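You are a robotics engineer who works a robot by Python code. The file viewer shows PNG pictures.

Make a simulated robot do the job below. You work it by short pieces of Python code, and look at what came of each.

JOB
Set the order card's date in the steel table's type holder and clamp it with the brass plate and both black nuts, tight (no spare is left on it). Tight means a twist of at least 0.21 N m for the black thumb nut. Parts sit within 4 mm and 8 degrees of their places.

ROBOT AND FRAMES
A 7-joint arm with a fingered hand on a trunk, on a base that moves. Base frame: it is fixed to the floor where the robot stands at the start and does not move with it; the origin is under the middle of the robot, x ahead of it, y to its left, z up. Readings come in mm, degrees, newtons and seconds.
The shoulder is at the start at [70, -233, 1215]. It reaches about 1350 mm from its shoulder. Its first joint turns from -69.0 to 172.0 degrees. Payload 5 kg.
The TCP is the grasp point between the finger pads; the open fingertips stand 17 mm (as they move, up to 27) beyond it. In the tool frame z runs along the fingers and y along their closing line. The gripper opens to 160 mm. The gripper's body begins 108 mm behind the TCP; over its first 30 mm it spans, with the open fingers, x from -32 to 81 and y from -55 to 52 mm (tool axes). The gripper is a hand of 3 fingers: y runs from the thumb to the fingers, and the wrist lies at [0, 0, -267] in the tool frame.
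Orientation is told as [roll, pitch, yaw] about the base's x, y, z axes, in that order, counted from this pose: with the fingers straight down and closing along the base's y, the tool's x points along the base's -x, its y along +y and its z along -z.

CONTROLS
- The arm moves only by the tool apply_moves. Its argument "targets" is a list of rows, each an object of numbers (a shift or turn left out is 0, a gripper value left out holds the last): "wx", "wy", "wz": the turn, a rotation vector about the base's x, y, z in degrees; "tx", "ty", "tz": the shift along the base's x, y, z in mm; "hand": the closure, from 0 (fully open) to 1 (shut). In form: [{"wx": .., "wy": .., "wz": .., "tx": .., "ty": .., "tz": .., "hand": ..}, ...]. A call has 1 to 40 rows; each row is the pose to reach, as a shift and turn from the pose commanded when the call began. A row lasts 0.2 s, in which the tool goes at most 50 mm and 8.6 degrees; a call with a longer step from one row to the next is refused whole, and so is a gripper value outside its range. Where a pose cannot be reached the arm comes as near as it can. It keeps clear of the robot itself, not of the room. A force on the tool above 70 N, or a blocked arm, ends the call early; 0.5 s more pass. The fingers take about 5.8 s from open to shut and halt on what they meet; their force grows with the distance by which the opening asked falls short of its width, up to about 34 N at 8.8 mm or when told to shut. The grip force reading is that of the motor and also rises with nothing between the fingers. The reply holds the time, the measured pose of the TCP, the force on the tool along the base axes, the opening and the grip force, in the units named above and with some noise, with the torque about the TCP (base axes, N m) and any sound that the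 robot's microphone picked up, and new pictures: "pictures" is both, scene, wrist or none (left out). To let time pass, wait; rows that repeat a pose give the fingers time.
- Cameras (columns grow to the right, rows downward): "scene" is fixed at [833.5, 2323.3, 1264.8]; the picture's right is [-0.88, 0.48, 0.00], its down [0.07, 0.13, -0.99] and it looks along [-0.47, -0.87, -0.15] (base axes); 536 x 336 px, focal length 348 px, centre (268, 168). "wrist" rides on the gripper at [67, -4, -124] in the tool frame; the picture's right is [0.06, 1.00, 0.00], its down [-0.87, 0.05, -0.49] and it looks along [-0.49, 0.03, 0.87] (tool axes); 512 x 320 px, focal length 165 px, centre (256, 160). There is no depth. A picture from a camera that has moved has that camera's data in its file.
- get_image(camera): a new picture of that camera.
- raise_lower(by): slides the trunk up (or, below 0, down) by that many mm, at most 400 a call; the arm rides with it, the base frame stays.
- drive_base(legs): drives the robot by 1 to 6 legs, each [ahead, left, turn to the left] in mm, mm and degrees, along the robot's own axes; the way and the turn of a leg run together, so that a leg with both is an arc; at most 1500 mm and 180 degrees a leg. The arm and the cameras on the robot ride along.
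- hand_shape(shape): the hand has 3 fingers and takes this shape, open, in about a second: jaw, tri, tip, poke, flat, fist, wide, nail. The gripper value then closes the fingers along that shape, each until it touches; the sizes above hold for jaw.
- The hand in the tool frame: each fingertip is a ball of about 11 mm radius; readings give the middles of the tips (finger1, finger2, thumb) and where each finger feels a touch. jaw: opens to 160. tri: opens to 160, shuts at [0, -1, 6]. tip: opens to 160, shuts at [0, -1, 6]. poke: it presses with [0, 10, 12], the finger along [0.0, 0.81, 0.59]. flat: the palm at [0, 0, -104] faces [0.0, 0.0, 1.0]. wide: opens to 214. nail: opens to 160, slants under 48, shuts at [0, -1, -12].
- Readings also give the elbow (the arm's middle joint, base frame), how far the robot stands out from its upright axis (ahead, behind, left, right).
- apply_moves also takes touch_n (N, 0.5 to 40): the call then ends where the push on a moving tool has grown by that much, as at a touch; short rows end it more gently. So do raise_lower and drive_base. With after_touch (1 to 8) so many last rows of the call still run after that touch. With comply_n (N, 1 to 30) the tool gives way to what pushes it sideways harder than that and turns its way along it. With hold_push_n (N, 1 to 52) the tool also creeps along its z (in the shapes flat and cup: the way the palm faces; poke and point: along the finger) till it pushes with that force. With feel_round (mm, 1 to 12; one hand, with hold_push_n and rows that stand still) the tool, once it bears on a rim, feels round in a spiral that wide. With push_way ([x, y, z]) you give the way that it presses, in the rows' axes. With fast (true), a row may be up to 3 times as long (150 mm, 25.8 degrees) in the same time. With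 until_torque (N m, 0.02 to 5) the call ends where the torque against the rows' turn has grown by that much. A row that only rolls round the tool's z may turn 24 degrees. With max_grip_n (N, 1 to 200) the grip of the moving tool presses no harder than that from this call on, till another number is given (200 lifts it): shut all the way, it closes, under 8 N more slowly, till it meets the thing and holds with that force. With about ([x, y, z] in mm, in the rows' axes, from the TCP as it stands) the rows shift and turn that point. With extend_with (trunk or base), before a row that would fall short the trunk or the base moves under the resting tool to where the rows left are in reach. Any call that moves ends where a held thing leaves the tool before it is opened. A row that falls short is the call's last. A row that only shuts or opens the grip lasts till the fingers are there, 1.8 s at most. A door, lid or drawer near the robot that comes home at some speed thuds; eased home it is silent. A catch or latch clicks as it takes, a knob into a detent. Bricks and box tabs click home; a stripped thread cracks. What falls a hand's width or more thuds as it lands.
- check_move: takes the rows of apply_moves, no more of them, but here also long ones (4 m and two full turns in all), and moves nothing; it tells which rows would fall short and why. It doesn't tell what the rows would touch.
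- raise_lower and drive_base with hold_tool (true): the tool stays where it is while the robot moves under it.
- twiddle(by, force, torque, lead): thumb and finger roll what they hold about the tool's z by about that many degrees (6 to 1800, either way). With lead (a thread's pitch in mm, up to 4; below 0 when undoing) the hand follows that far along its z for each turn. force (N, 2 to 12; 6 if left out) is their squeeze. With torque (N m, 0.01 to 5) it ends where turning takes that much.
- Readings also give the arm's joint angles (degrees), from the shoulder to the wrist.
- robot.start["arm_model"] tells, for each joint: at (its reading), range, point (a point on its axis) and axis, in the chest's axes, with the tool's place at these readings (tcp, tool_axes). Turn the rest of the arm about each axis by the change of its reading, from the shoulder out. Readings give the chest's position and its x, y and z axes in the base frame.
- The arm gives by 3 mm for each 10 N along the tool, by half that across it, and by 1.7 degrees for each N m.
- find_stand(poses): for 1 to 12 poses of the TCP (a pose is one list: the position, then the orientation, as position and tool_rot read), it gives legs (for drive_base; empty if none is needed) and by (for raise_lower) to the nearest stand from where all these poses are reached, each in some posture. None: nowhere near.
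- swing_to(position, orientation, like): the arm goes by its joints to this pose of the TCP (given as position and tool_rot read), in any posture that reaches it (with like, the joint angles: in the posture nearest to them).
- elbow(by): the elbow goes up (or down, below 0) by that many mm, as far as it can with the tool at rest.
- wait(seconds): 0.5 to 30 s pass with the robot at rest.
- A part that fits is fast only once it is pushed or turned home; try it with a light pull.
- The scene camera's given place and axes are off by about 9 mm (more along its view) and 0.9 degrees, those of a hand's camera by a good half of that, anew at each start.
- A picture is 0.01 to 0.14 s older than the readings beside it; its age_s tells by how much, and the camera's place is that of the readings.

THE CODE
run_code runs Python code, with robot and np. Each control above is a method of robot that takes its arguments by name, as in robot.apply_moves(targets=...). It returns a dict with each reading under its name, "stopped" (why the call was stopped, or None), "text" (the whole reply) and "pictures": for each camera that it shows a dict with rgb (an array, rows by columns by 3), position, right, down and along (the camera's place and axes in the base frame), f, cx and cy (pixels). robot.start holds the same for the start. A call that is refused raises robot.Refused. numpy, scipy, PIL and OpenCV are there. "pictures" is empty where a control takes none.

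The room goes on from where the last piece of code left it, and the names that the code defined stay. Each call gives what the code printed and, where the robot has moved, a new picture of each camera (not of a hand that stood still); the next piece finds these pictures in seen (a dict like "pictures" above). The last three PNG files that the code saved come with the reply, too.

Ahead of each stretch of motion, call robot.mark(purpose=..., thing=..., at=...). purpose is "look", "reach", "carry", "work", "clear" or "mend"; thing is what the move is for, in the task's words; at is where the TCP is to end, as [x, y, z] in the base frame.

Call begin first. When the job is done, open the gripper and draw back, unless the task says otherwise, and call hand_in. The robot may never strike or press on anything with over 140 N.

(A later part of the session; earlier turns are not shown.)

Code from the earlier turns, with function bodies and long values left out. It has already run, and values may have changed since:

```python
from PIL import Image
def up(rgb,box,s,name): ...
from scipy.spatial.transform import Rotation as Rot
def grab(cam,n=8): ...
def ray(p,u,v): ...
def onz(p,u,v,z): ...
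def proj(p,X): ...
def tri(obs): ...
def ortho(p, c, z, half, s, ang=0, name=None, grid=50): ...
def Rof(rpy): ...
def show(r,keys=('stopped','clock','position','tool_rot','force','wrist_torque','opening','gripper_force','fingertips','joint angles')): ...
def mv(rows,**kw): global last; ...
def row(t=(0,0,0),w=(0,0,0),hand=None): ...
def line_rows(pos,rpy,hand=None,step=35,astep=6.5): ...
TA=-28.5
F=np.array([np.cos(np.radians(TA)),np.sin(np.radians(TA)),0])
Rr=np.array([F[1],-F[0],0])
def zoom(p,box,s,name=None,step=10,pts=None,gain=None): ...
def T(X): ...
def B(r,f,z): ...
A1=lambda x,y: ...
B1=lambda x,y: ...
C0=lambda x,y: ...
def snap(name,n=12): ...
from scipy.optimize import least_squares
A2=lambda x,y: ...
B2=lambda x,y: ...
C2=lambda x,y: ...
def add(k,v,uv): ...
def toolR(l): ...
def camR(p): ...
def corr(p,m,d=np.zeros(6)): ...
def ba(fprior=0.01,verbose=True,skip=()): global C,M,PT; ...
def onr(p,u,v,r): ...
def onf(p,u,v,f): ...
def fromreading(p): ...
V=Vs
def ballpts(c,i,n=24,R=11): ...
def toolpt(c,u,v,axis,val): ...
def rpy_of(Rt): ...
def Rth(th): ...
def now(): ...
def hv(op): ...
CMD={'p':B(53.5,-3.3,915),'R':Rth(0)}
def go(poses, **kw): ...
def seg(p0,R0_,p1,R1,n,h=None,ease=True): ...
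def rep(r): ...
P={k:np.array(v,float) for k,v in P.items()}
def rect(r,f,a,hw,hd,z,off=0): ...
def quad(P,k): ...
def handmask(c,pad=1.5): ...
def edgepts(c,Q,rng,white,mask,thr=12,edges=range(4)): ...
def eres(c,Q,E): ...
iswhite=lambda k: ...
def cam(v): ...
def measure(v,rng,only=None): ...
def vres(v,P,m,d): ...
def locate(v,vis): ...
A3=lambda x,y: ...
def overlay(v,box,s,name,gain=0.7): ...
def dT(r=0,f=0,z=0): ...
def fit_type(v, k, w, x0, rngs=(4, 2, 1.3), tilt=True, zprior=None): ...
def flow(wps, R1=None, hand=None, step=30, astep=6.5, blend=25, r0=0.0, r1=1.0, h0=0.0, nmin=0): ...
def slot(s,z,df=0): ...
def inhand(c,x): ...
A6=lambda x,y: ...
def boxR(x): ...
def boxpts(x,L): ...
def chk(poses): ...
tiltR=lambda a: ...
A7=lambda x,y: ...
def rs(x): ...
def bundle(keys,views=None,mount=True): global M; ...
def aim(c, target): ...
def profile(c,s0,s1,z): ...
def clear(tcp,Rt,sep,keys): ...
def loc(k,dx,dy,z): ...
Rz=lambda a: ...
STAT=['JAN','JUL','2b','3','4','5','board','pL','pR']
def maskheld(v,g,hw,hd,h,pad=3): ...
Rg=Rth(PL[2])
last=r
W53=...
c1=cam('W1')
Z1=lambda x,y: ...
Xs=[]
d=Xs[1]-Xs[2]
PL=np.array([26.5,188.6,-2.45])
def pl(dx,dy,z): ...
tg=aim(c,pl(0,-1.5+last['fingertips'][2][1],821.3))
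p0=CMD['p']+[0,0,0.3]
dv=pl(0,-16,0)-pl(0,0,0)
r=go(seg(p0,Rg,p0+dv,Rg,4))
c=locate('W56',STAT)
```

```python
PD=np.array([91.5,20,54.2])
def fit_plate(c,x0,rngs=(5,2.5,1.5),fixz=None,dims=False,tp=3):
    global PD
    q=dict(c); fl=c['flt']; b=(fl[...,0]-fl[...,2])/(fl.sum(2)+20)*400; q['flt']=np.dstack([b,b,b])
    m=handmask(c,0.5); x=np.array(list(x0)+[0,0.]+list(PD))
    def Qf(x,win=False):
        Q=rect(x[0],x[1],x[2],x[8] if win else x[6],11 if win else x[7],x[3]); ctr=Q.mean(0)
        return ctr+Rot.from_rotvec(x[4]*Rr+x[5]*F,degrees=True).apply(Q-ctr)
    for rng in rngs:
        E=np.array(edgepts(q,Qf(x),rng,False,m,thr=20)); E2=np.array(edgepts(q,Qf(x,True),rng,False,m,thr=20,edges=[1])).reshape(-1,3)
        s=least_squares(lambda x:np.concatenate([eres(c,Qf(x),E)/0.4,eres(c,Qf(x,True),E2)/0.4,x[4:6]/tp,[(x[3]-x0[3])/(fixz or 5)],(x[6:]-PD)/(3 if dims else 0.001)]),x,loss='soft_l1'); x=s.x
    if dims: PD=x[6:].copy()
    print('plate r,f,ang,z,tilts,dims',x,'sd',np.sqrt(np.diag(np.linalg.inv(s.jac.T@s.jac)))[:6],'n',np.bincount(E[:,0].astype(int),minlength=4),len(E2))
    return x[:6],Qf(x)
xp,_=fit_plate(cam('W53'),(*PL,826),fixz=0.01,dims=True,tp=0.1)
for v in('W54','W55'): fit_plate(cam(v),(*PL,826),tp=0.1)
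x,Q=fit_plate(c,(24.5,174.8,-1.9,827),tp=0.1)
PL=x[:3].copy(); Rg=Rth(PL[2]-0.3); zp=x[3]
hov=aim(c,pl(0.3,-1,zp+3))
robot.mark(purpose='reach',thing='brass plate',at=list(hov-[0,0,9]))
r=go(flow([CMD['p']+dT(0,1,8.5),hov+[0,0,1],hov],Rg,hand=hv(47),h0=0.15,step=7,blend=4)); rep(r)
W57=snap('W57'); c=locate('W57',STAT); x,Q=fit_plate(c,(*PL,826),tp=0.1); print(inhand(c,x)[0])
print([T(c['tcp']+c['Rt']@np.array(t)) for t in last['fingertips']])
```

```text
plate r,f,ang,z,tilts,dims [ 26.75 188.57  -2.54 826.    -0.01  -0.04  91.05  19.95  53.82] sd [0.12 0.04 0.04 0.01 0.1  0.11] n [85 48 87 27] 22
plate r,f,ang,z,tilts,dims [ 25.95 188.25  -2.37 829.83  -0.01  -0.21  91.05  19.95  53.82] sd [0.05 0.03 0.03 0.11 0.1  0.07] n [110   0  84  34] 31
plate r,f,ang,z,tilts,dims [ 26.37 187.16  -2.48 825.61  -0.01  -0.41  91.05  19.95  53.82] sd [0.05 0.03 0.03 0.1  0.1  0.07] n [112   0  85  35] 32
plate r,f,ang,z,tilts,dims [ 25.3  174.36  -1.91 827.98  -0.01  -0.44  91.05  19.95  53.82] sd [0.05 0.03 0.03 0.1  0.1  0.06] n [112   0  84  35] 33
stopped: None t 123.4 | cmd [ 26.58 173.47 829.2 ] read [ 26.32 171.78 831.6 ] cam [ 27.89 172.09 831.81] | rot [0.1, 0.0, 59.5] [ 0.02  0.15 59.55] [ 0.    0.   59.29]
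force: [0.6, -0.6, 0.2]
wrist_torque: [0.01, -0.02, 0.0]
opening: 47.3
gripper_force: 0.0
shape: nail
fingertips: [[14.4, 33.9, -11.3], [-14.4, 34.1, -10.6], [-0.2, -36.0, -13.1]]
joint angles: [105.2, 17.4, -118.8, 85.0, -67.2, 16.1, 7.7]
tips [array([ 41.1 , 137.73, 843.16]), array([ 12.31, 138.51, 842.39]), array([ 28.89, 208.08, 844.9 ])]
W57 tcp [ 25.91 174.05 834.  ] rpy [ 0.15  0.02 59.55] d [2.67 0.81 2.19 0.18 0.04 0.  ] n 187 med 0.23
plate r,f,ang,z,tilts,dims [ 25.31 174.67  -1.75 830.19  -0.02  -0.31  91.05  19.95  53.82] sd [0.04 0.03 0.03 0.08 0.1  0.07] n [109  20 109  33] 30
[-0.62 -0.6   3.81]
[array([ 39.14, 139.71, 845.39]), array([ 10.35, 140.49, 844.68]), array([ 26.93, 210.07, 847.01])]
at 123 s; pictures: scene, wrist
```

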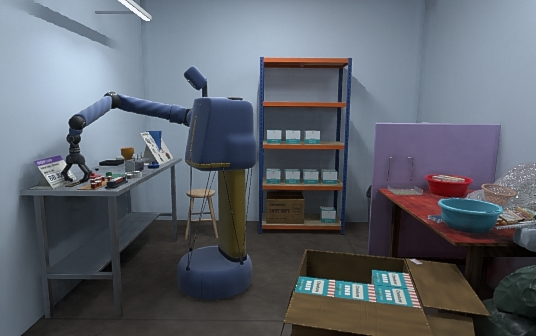

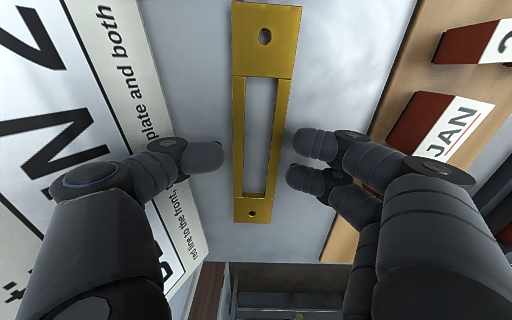

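```python
Rg=Rz(-2.0)@tiltR(-0.7)@Rth(0); p0=CMD['p'].copy()
r=go([(p0+dT(-0.4,0,z),Rg,None) for z in(-3,-6,-8,-9.5,-11,-12)],touch_n=3); rep(r)
r=go([(CMD['p'],Rg,hv(25))]*3,max_grip_n=10,hold_push_n=3); rep(r)
W58=snap('W58'); c=corr(W58,M); x,Q=fit_plate(c,(*T(c['tcp'])[:2],-1.8,T(c['tcp'])[2]+6),tp=3); print(inhand(c,x)[0])
zoom(W58,(170,100,350,230),7,'a.png',gain=0.6)
```

```text
stopped: None t 125.1 | cmd [ 26.18 173.47 817.2 ] read [ 25.27 173.93 818.1 ] cam [ 26.33 173.86 818.28] | rot [0.7, 0.1, 59.7] [ 0.59  0.05 59.58] [ 0.7  0.  59.5]
force: [0.5, 0.8, 1.6]
wrist_torque: [-0.02, -0.07, -0.01]
opening: 47.4
gripper_force: 0.1
shape: nail
fingertips: [[15.5, 32.5, -11.8], [-14.1, 33.1, -12.2], [-0.2, -36.0, -13.1]]
touch: [[14.7, 28.6, 0.5], [-16.1, 27.9, -1.3], [-0.7, -71.2, -13.6]]
joint angles: [104.2, 17.3, -118.9, 84.2, -66.8, 16.2, 7.1]
tips [array([ 40.72, 140.98, 830.43]), array([ 11.12, 141.38, 830.81]), array([ 27.32, 209.98, 831.  ])]
stopped: None t 126.3 | cmd [ 26.11 172.8  818.  ] read [ 26.11 172.8  818.  ] cam [ 27.13 173.48 818.16] | rot [0.6, 0.1, 59.7] [ 0.5   0.15 59.48] [ 0.7  0.  59.5]
force: [-0.1, 0.7, 4.9]
mean force: [0.09, 0.53, 2.55]
wrist_torque: [-0.01, 0.0, 0.0]
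opening: 34.6
gripper_force: 9.8
shape: nail
fingertips: [[15.1, 26.5, -11.8], [-15.2, 27.0, -11.5], [-0.2, -29.4, -13.3]]
touch: [[14.5, 19.5, -8.1], [-14.8, 19.2, -9.4], [0.2, -21.1, -10.0]]
joint angles: [104.1, 17.3, -118.9, 84.2, -66.8, 16.0, 7.2]
tips [array([ 41.26, 146.57, 830.23]), array([ 10.96, 147.13, 829.86]), array([ 27.94, 202.98, 831.2 ])]
plate r,f,ang,z,tilts,dims [ 26.75 174.61  -2.01 827.56  -0.29  -0.61  91.05  19.95  53.82] sd [0.04 0.04 0.03 0.1  0.48 0.07] n [ 93   0 103  35] 34
[-0.4  -1.04 -9.41]
at 126 s; pictures: scene, wrist, a.png
```

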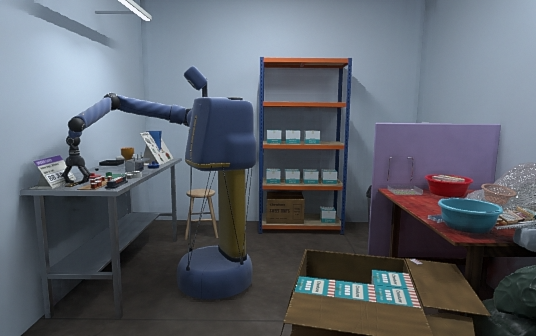

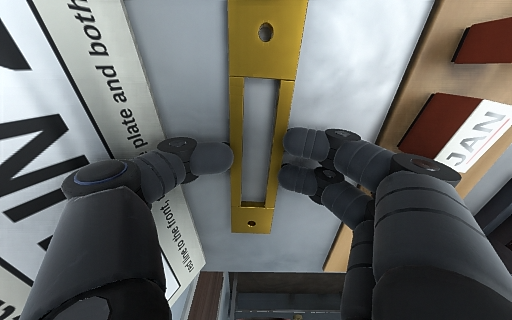

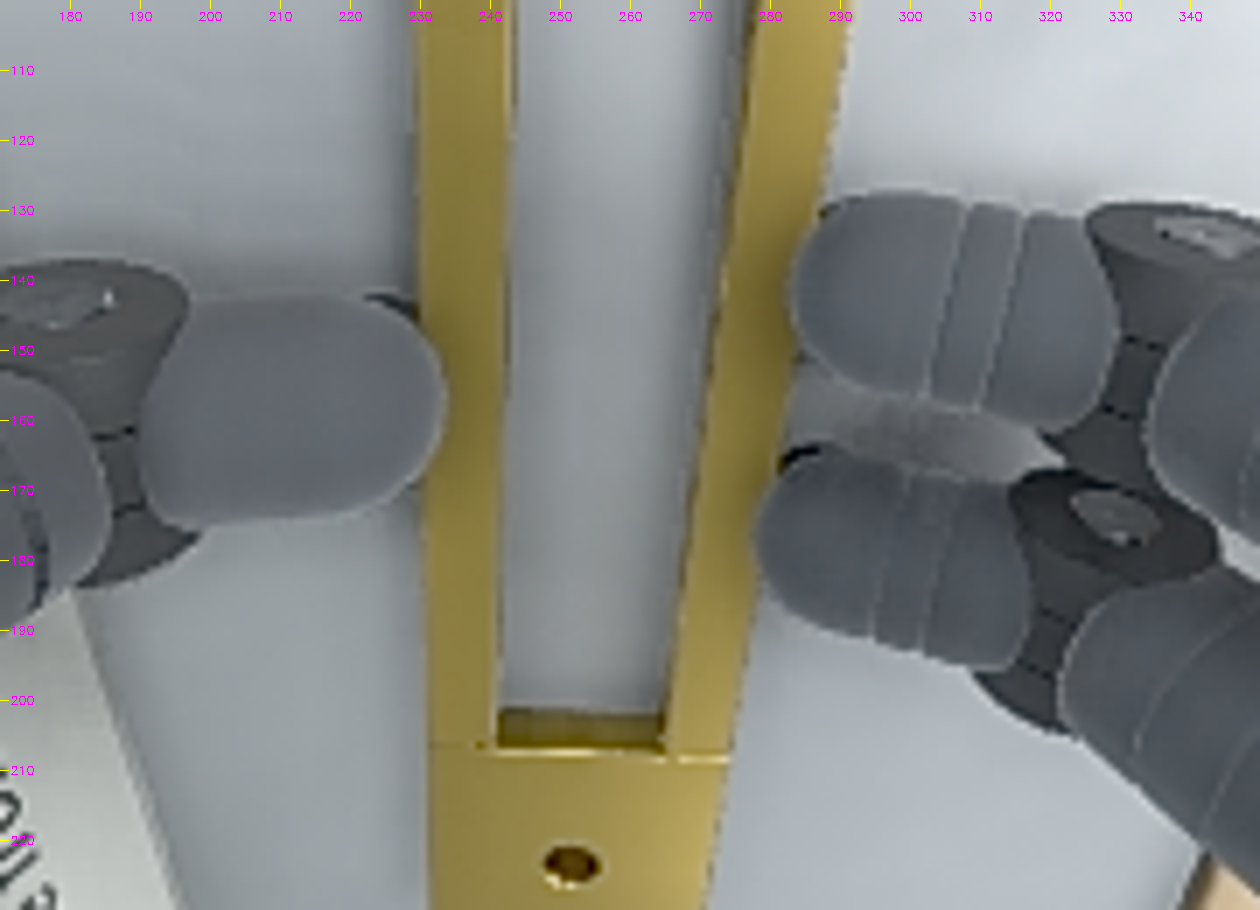

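```python
robot.mark(purpose='carry',thing='brass plate',at=list(slot(0,859)))
p0=CMD['p'].copy()
r=go([(p0+dT(0,0,z),Rg,None) for z in(2,5,9,13)]); rep(r)
W59=snap('W59'); c=corr(W59,M); x,Q=fit_plate(c,(*T(c['tcp'])[:2],-1.8,T(c['tcp'])[2]+9),tp=3); g,gR=inhand(c,x); print(g)
zoom(W59,(170,100,350,230),7,'a.png',gain=0.6)
# studs from earlier close views
def stud(v,s,z=883):
    cc=cam(v); return ortho(cc,slot(s,0),z,(8,8),20,TA+P['H'][2],grid=2)
Image.fromarray(np.vstack([np.hstack([stud(v,75) for v in('W34','W37','W41','W43','W45')]),np.hstack([stud(v,-75) for v in('W1','W14','W16','W17','W6')])])).save('b.png')
```

```text
stopped: stopped in row 4: the held thing left the tool; the commanded pose is now the measured one t 127.9 | cmd [ 24.8  173.34 831.3 ] read [ 24.8  173.34 831.3 ] cam [ 25.91 173.   830.62] | rot [0.6, 0.1, 59.5] [ 0.6   0.01 59.56] [ 0.7  0.  59.5]
force: [0.0, 0.5, 0.6]
wrist_torque: [-0.02, 0.02, 0.01]
opening: 23.5
gripper_force: 0.1
shape: nail
fingertips: [[14.9, 19.9, -12.8], [-15.3, 19.9, -12.8], [-0.1, -22.6, -15.2]]
joint angles: [104.9, 17.5, -118.5, 84.5, -67.5, 16.5, 7.1]
stopped in row 4: the held thing left the tool; the commanded pose is now the measured one
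tips [array([ 40.13, 152.75, 843.64]), array([  9.95, 153.77, 843.63]), array([ 26.58, 195.75, 845.58])]
plate r,f,ang,z,tilts,dims [ 25.96 173.04  -1.13 827.41   0.16  -0.33  91.05  19.95  53.82] sd [0.04 0.05 0.03 0.1  0.53 0.08] n [77  7 94 33] 30
[ 0.05 -0.07  3.21]
at 128 s; pictures: scene, wrist, a.png, b.png
```

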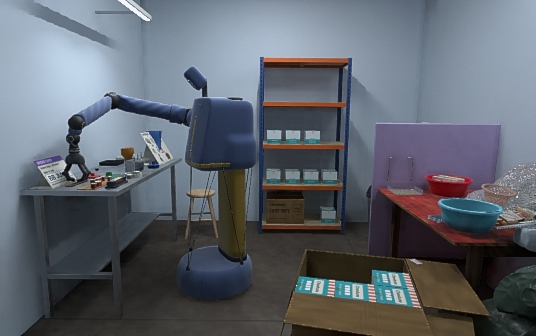

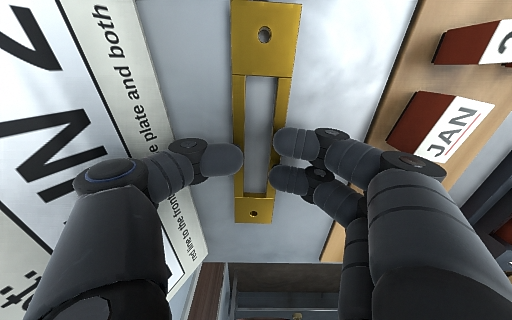

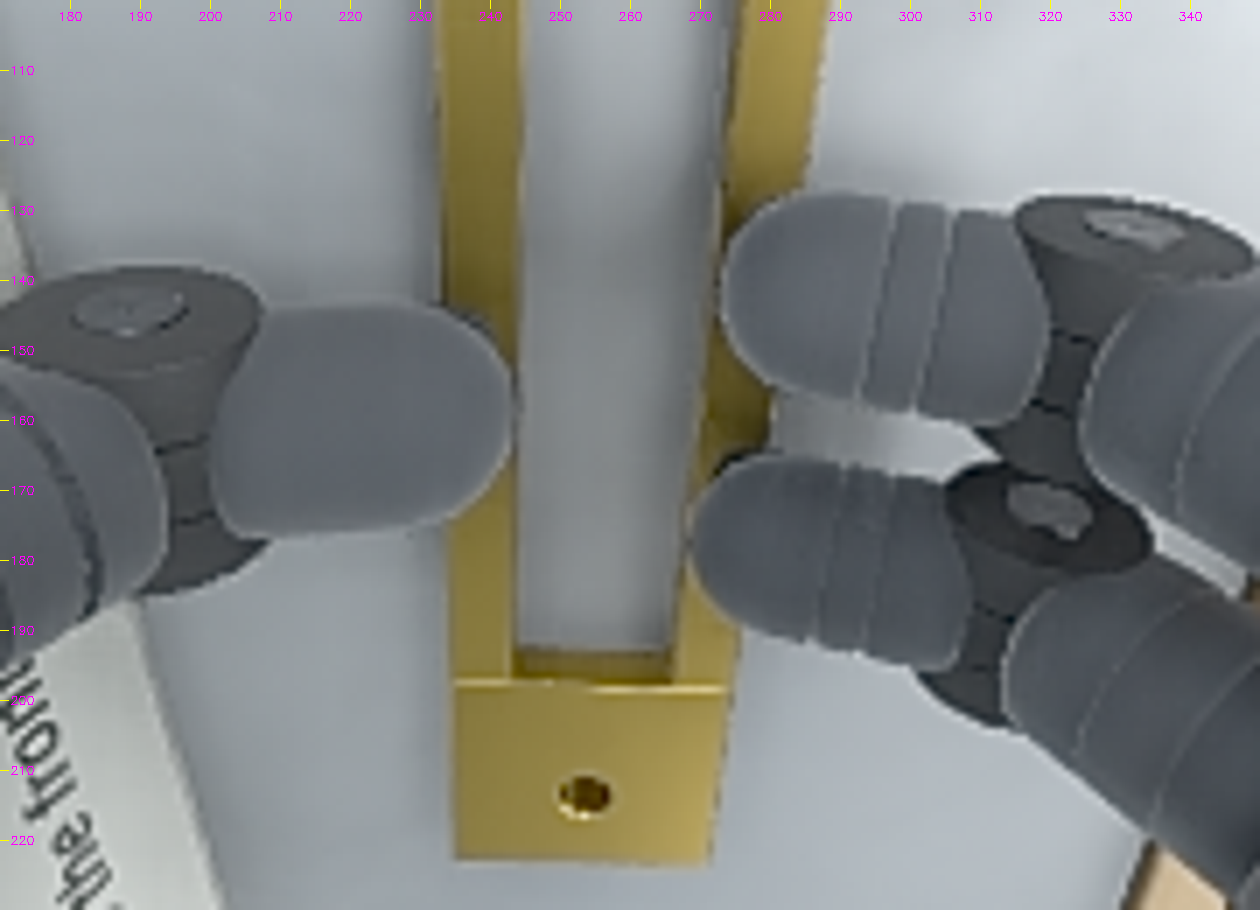

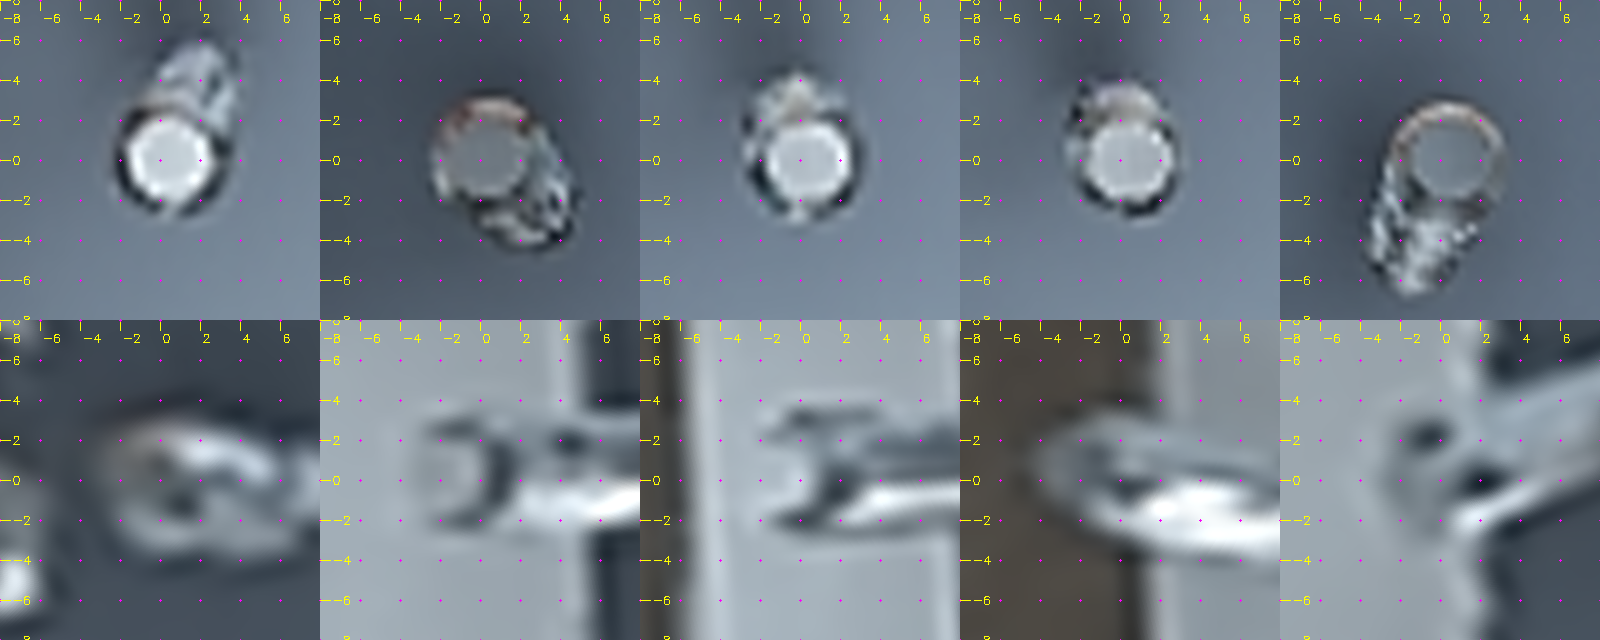

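```python
Rg=Rz(-1.2)@tiltR(-1.3)@Rth(0); p0=CMD['p']+dT(0.2,-1.5,0)
robot.mark(purpose='mend',thing='brass plate',at=list(p0-[0,0,13]))
r=go([(p0,Rg,hv(44))]+[(p0+dT(0,0,z),Rg,None) for z in(-4,-8,-11,-12.5,-13.5,-14.5)],touch_n=6,max_grip_n=1); rep(r)
r=go([(CMD['p'],Rg,hv(20))]*3,max_grip_n=24,hold_push_n=7); rep(r)
def plate_in_hand(name,dz=9):
    global c,x,g
    w=snap(name); c=corr(w,M); x,Q=fit_plate(c,(*T(c['tcp']+c['Rt']@[0,-1,0])[:2],rpy_of(c['Rt'])[2]-61.5,T(c['tcp'])[2]+dz),tp=3); g,gR=inhand(c,x); print('in hand',g)
plate_in_hand('W60')
zoom(V['W60'],(170,100,350,230),7,'a.png',gain=0.6)
```

```text
stopped: stopped in row 7: the force on the tool changed by as much as was asked; the commanded pose now lies on the row's line, as far along as the tool got t 130.2 | cmd [ 27.42 172.49 819.7 ] read [ 27.42 172.49 819.7 ] cam [ 27.31 171.63 818.76] | rot [1.0, 0.1, 60.1] [ 0.96  0.01 60.04] [ 1.   0.1 60.1]
force: [-0.7, 0.5, 2.3]
wrist_torque: [-0.05, -0.1, 0.04]
opening: 42.9
gripper_force: 0.0
shape: nail
fingertips: [[14.6, 32.4, -12.1], [-15.8, 32.6, -12.5], [-0.3, -34.0, -12.9]]
touch: [-, -, [0.3, -33.5, -1.9]]
joint angles: [104.0, 17.5, -118.6, 84.1, -67.1, 16.3, 6.4]
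stopped in row 7: the force on the tool changed by as much as was asked; the commanded pose now lies on the row's line, as far along as the tool got
tips [array([ 41.08, 139.08, 831.41]), array([ 10.68, 139.66, 831.8 ]), array([ 27.88, 205.84, 831.09])]
stopped: None t 131.2 | cmd [ 26.34 172.58 819.2 ] read [ 26.34 172.58 819.2 ] cam [ 27.86 173.96 818.25] | rot [1.3, 0.0, 60.4] [ 1.31  0.06 60.52] [ 1.3  0.  60.3]
force: [1.8, -1.8, 4.5]
mean force: [1.59, -1.3, 4.7]
wrist_torque: [-0.04, -0.08, -0.03]
opening: 36.1
gripper_force: 19.3
shape: nail
fingertips: [[14.5, 28.5, -12.9], [-14.4, 28.7, -13.4], [0.0, -27.9, -13.8]]
touch: [[15.5, 20.9, -9.4], [-15.2, 21.2, -8.9], [-0.4, -20.1, -6.8]]
joint angles: [103.9, 17.5, -118.6, 83.9, -67.0, 16.7, 5.7]
tips [array([ 41.86, 145.52, 831.81]), array([ 12.96, 145.83, 832.28]), array([ 28.33, 202.17, 831.41])]
plate r,f,ang,z,tilts,dims [ 27.53 173.61  -0.89 827.75  -0.58  -0.48  91.05  19.95  53.82] sd [0.04 0.04 0.03 0.1  0.46 0.07] n [ 95   0 103  35] 34
in hand [-0.32  0.57 -9.5 ]
at 131 s; pictures: scene, wrist, a.png
```

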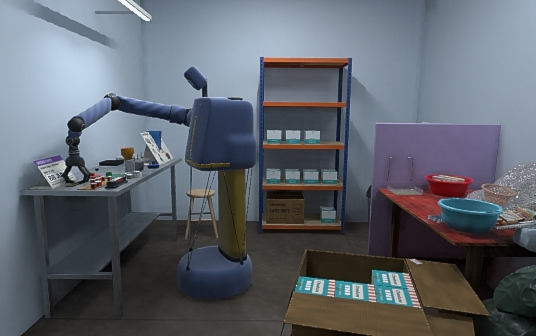

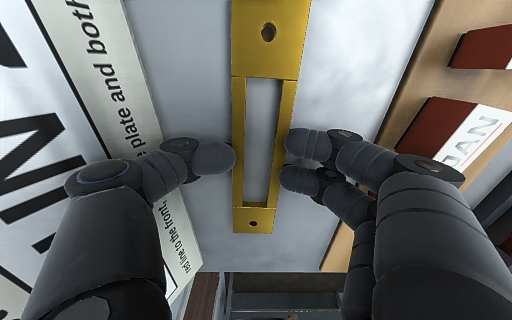

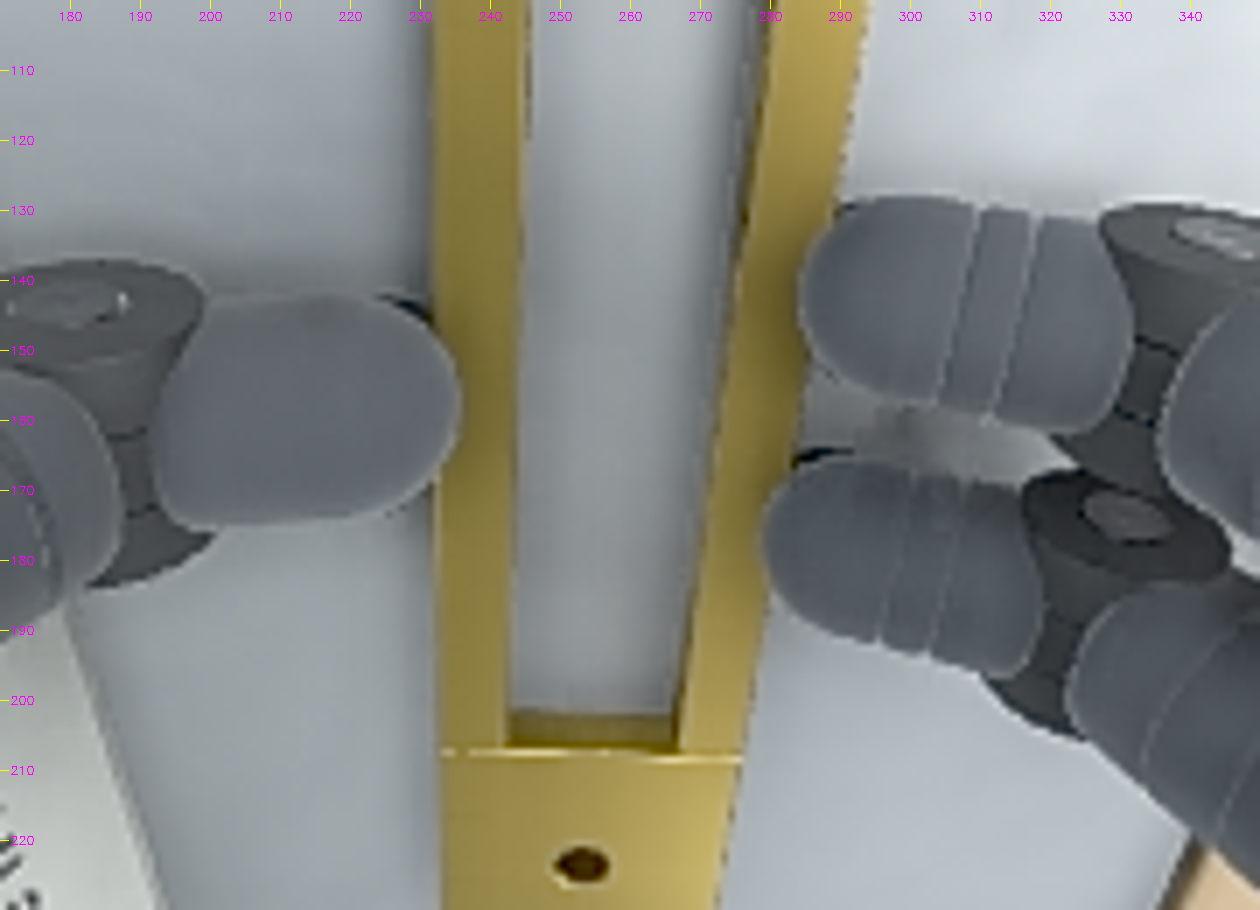

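```python
p0=CMD['p'].copy()
r=go([(p0+dT(0,0,z),Rg,None) for z in(1.5,3,4.5)]); rep(r)
plate_in_hand('W61',7)
zoom(V['W61'],(170,100,350,230),7,'a.png',gain=0.6)
```

```text
stopped: None t 132.3 | cmd [ 26.34 172.58 823.7 ] read [ 26.29 172.67 821.  ] cam [ 27.56 172.37 821.97] | rot [1.6, 0.0, 60.4] [ 1.62  0.08 60.55] [ 1.3  0.  60.3]
force: [0.6, 0.6, 0.1]
wrist_torque: [0.03, 0.06, -0.03]
opening: 33.1
gripper_force: 18.9
shape: nail
fingertips: [[15.3, 27.3, -12.2], [-14.6, 26.9, -11.9], [0.2, -27.8, -13.0]]
touch: [[14.9, 21.0, -3.8], [-15.4, 20.9, -5.1], [0.8, -19.2, -2.7]]
joint angles: [104.1, 17.6, -118.4, 83.9, -67.2, 17.1, 5.6]
tips [array([ 42.4 , 145.18, 834.96]), array([ 12.51, 146.07, 834.6 ]), array([ 28.21, 200.53, 834.17])]
plate r,f,ang,z,tilts,dims [ 27.03 172.26  -0.93 828.3   -0.51  -0.49  91.05  19.95  53.82] sd [0.05 0.04 0.03 0.11 0.46 0.07] n [ 91   0 101  35] 33
in hand [-0.52  0.3  -6.33]
at 132 s; pictures: scene, wrist, a.png
```

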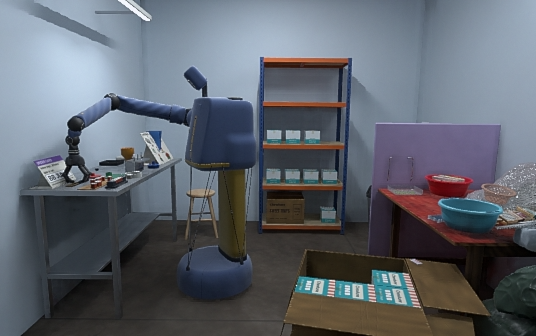

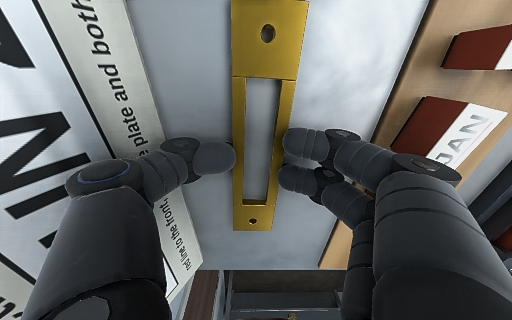

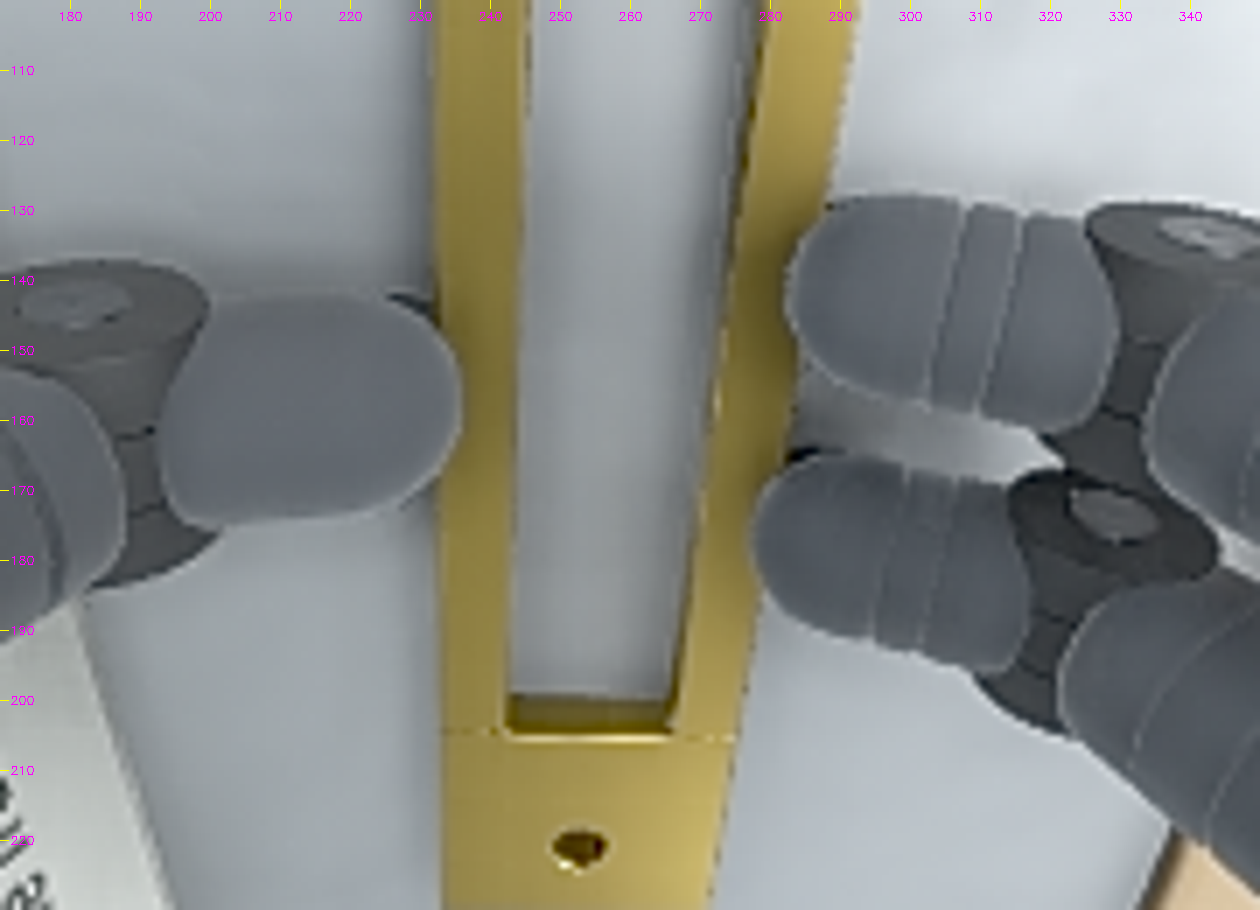

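```python
p0=CMD['p'].copy()
r=go([(p0+dT(0,0,z),Rg,None) for z in(1,2,2,2)]); rep(r)
plate_in_hand('W62',6)
zoom(V['W62'],(170,100,350,230),7,'a.png',gain=0.6)
```

```text
stopped: None t 133.2 | cmd [ 26.34 172.58 825.7 ] read [ 25.97 171.81 821.3 ] cam [ 27.06 172.84 823.39] | rot [1.6, 0.2, 60.5] [ 1.65  0.07 60.47] [ 1.3  0.  60.3]
force: [-0.6, -0.7, -0.8]
mean force: [-0.76, -0.27, -0.56]
wrist_torque: [0.04, 0.04, -0.01]
opening: 31.0
gripper_force: 23.6
shape: nail
fingertips: [[15.3, 27.3, -12.2], [-14.6, 26.9, -11.9], [0.0, -26.9, -12.9]]
touch: [[14.8, 20.4, -2.4], [-15.4, 20.9, -2.4], [-0.3, -18.9, -2.7]]
joint angles: [104.1, 17.5, -118.4, 83.8, -67.3, 17.2, 5.5]
tips [array([ 41.85, 145.63, 836.39]), array([ 11.97, 146.56, 836.04]), array([ 27.53, 200.1 , 835.51])]
plate r,f,ang,z,tilts,dims [ 26.57 172.61  -0.99 828.75  -0.4   -0.36  91.05  19.95  53.82] sd [0.05 0.04 0.03 0.11 0.49 0.07] n [ 92   0 101  35] 32
in hand [-0.48  0.39 -5.36]
at 133 s; pictures: scene, wrist, a.png
```

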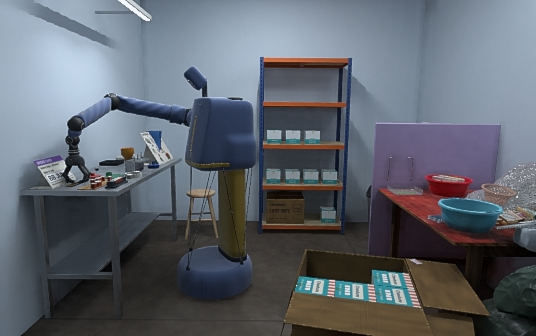

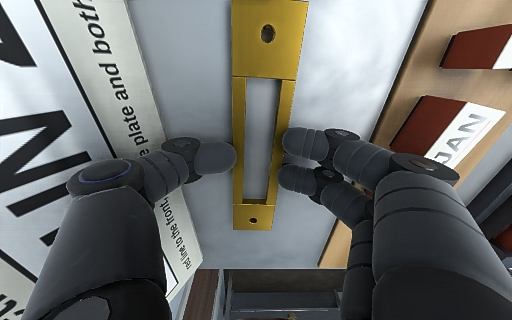

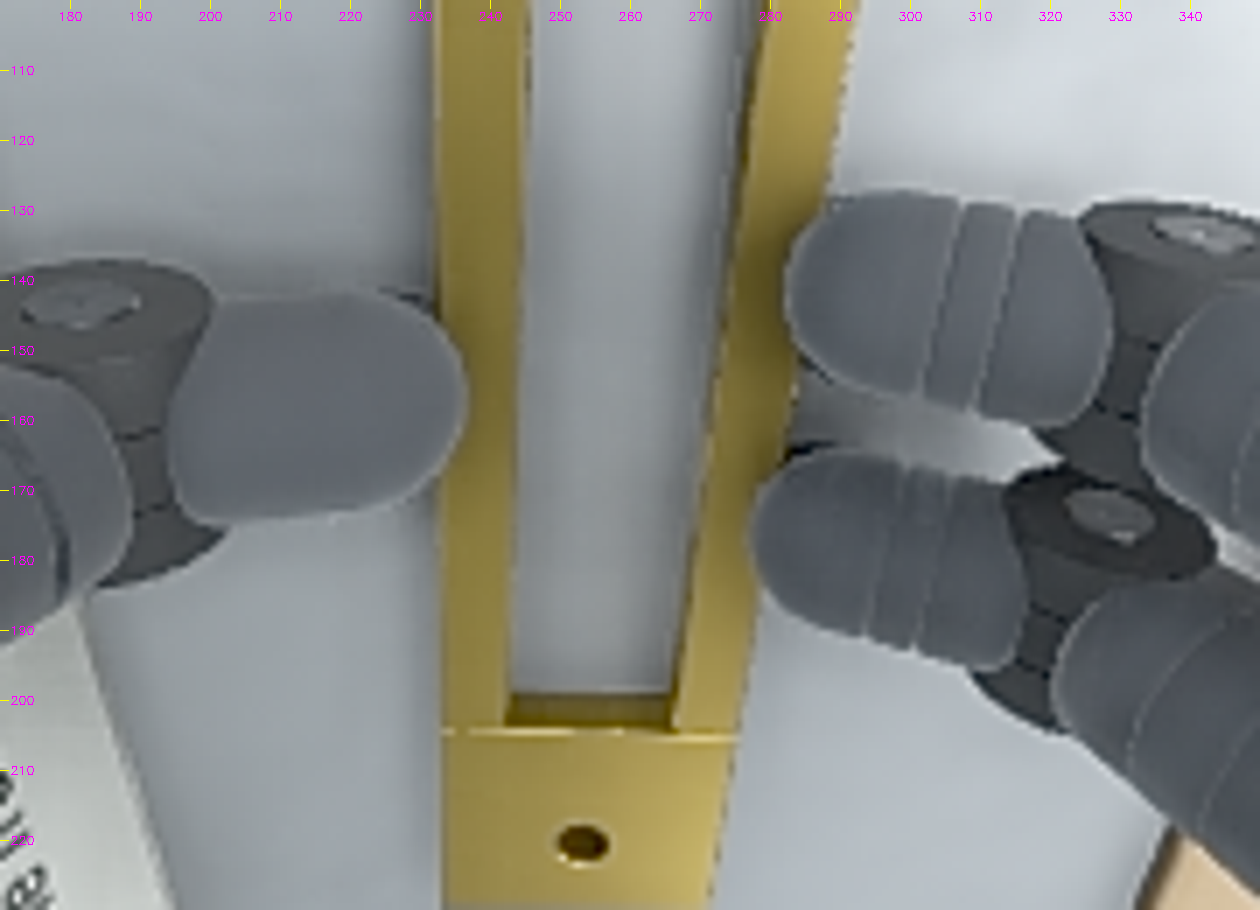

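```python
p0=CMD['p'].copy()
r=go([(p0+dT(0,0,z),Rg,None) for z in(1,2,3.5,3.5,3.5)]); rep(r)
plate_in_hand('W63',5)
Image.fromarray(np.hstack([zoom(V[w],(200,110,320,230),6,gain=0.6) for w in('W62','W63')])).save('a.png')
```

```text
stopped: None t 134.3 | cmd [ 26.34 172.58 829.2 ] read [ 25.22 172.77 825.1 ] cam [ 27.12 173.34 824.66] | rot [1.5, 0.2, 60.6] [ 1.52  0.07 60.59] [ 1.3  0.  60.3]
force: [0.2, 0.2, -2.9]
mean force: [0.22, 0.08, -3.57]
wrist_torque: [-0.01, -0.02, 0.01]
opening: 31.0
gripper_force: 24.0
shape: nail
fingertips: [[15.3, 27.3, -12.2], [-14.6, 26.9, -11.9], [0.0, -26.9, -12.9]]
touch: [[15.3, 20.8, -1.7], [-15.3, 21.4, -2.0], [-0.2, -18.7, -2.5]]
joint angles: [104.3, 17.6, -118.3, 84.0, -67.5, 17.1, 5.6]
tips [array([ 41.98, 146.13, 837.6 ]), array([ 12.09, 147.  , 837.26]), array([ 27.54, 200.57, 836.84])]
plate r,f,ang,z,tilts,dims [ 26.53 173.04  -0.88 829.92   0.52  -0.42  91.05  19.95  53.82] sd [0.05 0.04 0.03 0.11 0.43 0.07] n [ 93   0 101  35] 32
in hand [-0.57  0.45 -5.24]
at 134 s; pictures: scene, wrist, a.png
```

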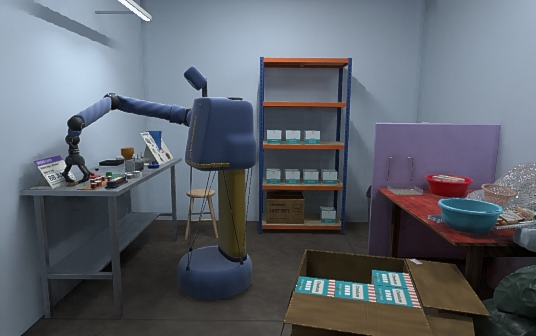

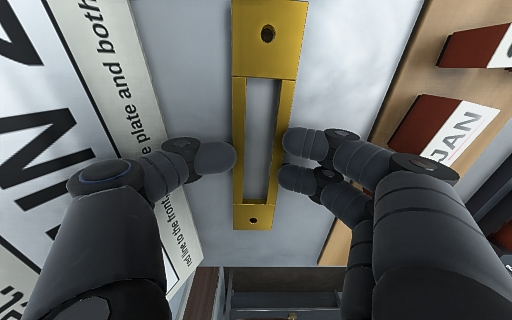

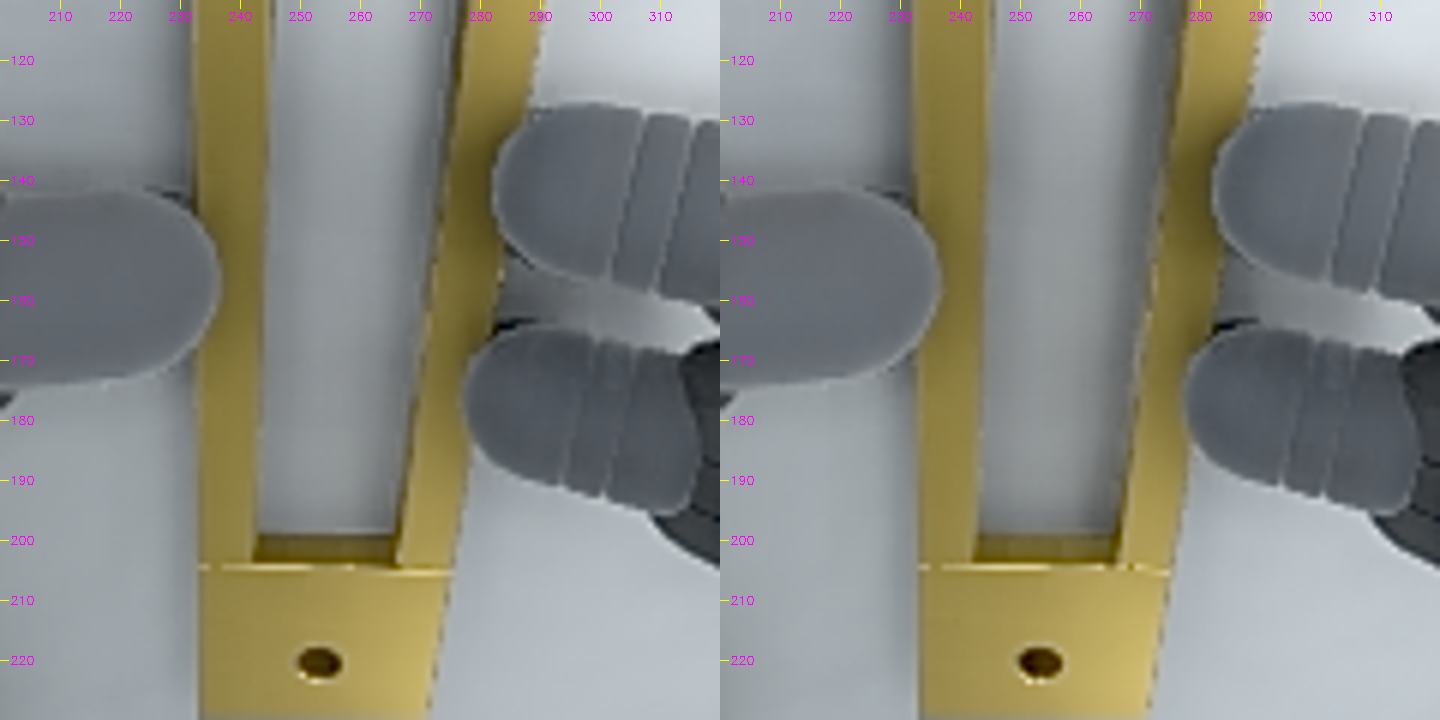

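```python
robot.mark(purpose='carry',thing='brass plate',at=list(slot(0,863)))
p0=CMD['p'].copy()
r=go([(p0+dT(0,-z/4,z),Rg,None) for z in(1.5,4,7,10,12)]); rep(r)
plate_in_hand('W64',5)
```

```text
stopped: None t 135.8 | cmd [ 26.34 169.58 841.2 ] read [ 26.93 169.83 838.7 ] cam [ 26.75 170.02 838.74] | rot [1.5, 0.1, 60.6] [ 1.62  0.11 60.52] [ 1.3  0.  60.3]
force: [0.1, 0.2, -3.2]
wrist_torque: [0.0, -0.06, 0.02]
opening: 31.0
gripper_force: 23.4
shape: nail
fingertips: [[15.3, 27.3, -12.2], [-14.6, 26.9, -11.9], [0.0, -26.9, -12.9]]
touch: [[15.0, 20.4, -1.7], [-15.1, 20.7, -2.2], [0.3, -19.3, -3.2]]
joint angles: [105.1, 17.8, -117.8, 84.7, -68.2, 17.5, 5.9]
tips [array([ 41.56, 142.82, 851.73]), array([ 11.68, 143.72, 851.37]), array([ 27.2 , 197.27, 850.87])]
plate r,f,ang,z,tilts,dims [ 26.11 169.68  -0.96 843.77   0.55  -0.37  91.05  19.95  53.82] sd [0.05 0.04 0.03 0.11 0.43 0.07] n [91  0 99 35] 32
in hand [-0.63  0.5  -5.02]
at 136 s; pictures: scene, wrist
```

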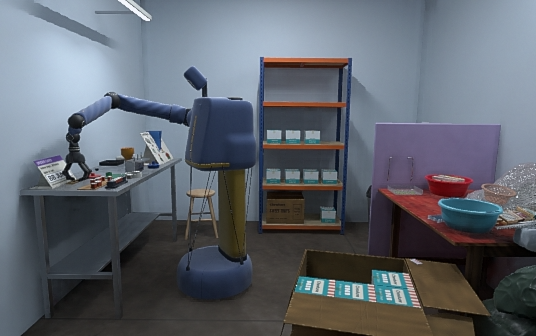

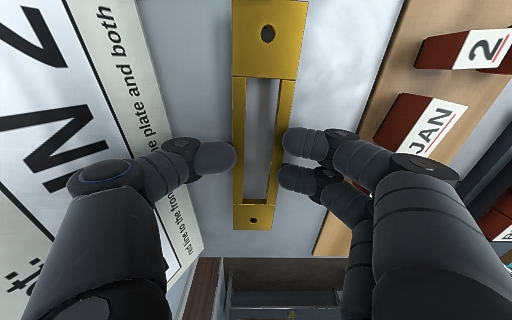

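```python
Rp=tiltR(0.0)@Rz(0.7)@Rg
hov=aim(c,slot(0,896)-Rp@g)
ps=flow([CMD['p']+dT(0,-12,33),hov+dT(4,50,2),hov],Rp,step=36,blend=25)
r=go(ps); rep(r)
W65=snap('W65'); maskheld('W65',g,91,20,8,pad=1.5)
STAT=['JAN','JUL','2b','3','4','5','board','pL','pR']
c=locate('W65',STAT); x0=T(c['tcp']+c['Rt']@g)
x,Q=fit_plate(c,(x0[0],x0[1],-0.3,x0[2]),tp=3); print('in hand',inhand(c,x)[0],'slot',T(slot(0,0)))
pts=proj(c,np.array([slot(s,z) for s in(75.4,-75.5) for z in(883.3,)]))
Image.fromarray(np.hstack([zoom(W65,(240,10,300,70),12,gain=0.7,pts=pts),zoom(W65,(225,185,285,245),12,gain=0.7,pts=pts)])).save('a.png')
overlay('W65',(0,0,330,260),4,'b.png')
```

```text
stopped: None t 138.1 | cmd [ -2.05 -81.96 893.43] read [ -1.68 -82.61 892.2 ] cam [ -1.43 -82.31 891.88] | rot [1.6, -0.1, 60.9] [ 1.63 -0.1  60.89] [ 1.3  0.  61. ]
force: [0.2, -0.1, -3.1]
wrist_torque: [-0.03, 0.0, -0.02]
opening: 30.7
gripper_force: 24.5
shape: nail
fingertips: [[15.3, 27.4, -10.7], [-15.2, 28.0, -11.2], [0.0, -26.9, -12.9]]
touch: [[14.7, 21.7, -2.4], [-15.1, 21.5, -1.9], [0.0, -18.9, -1.9]]
joint angles: [107.8, 12.7, -107.4, 108.8, -71.1, 13.2, 34.6]
tips [array([  13.6 , -109.56,  903.33]), array([ -16.9 , -109.82,  903.9 ]), array([ -1.12, -55.06, 904.  ])]
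W65 tcp [ -1.67 -82.58 892.15] rpy [ 1.63 -0.04 60.95] d [-0.11  0.34  0.27 -0.05  0.03  0.05] n 422 med 0.31
plate r,f,ang,z,tilts,dims [ -2.16 -83.04  -0.49 898.64   1.18  -0.25  91.05  19.95  53.82] sd [0.05 0.05 0.04 0.11 0.43 0.07] n [ 85   0 100  35] 32
in hand [-0.49  0.66 -6.48] slot [ -2.28 -81.9    0.  ]
at 138 s; pictures: scene, wrist, a.png, b.png
```

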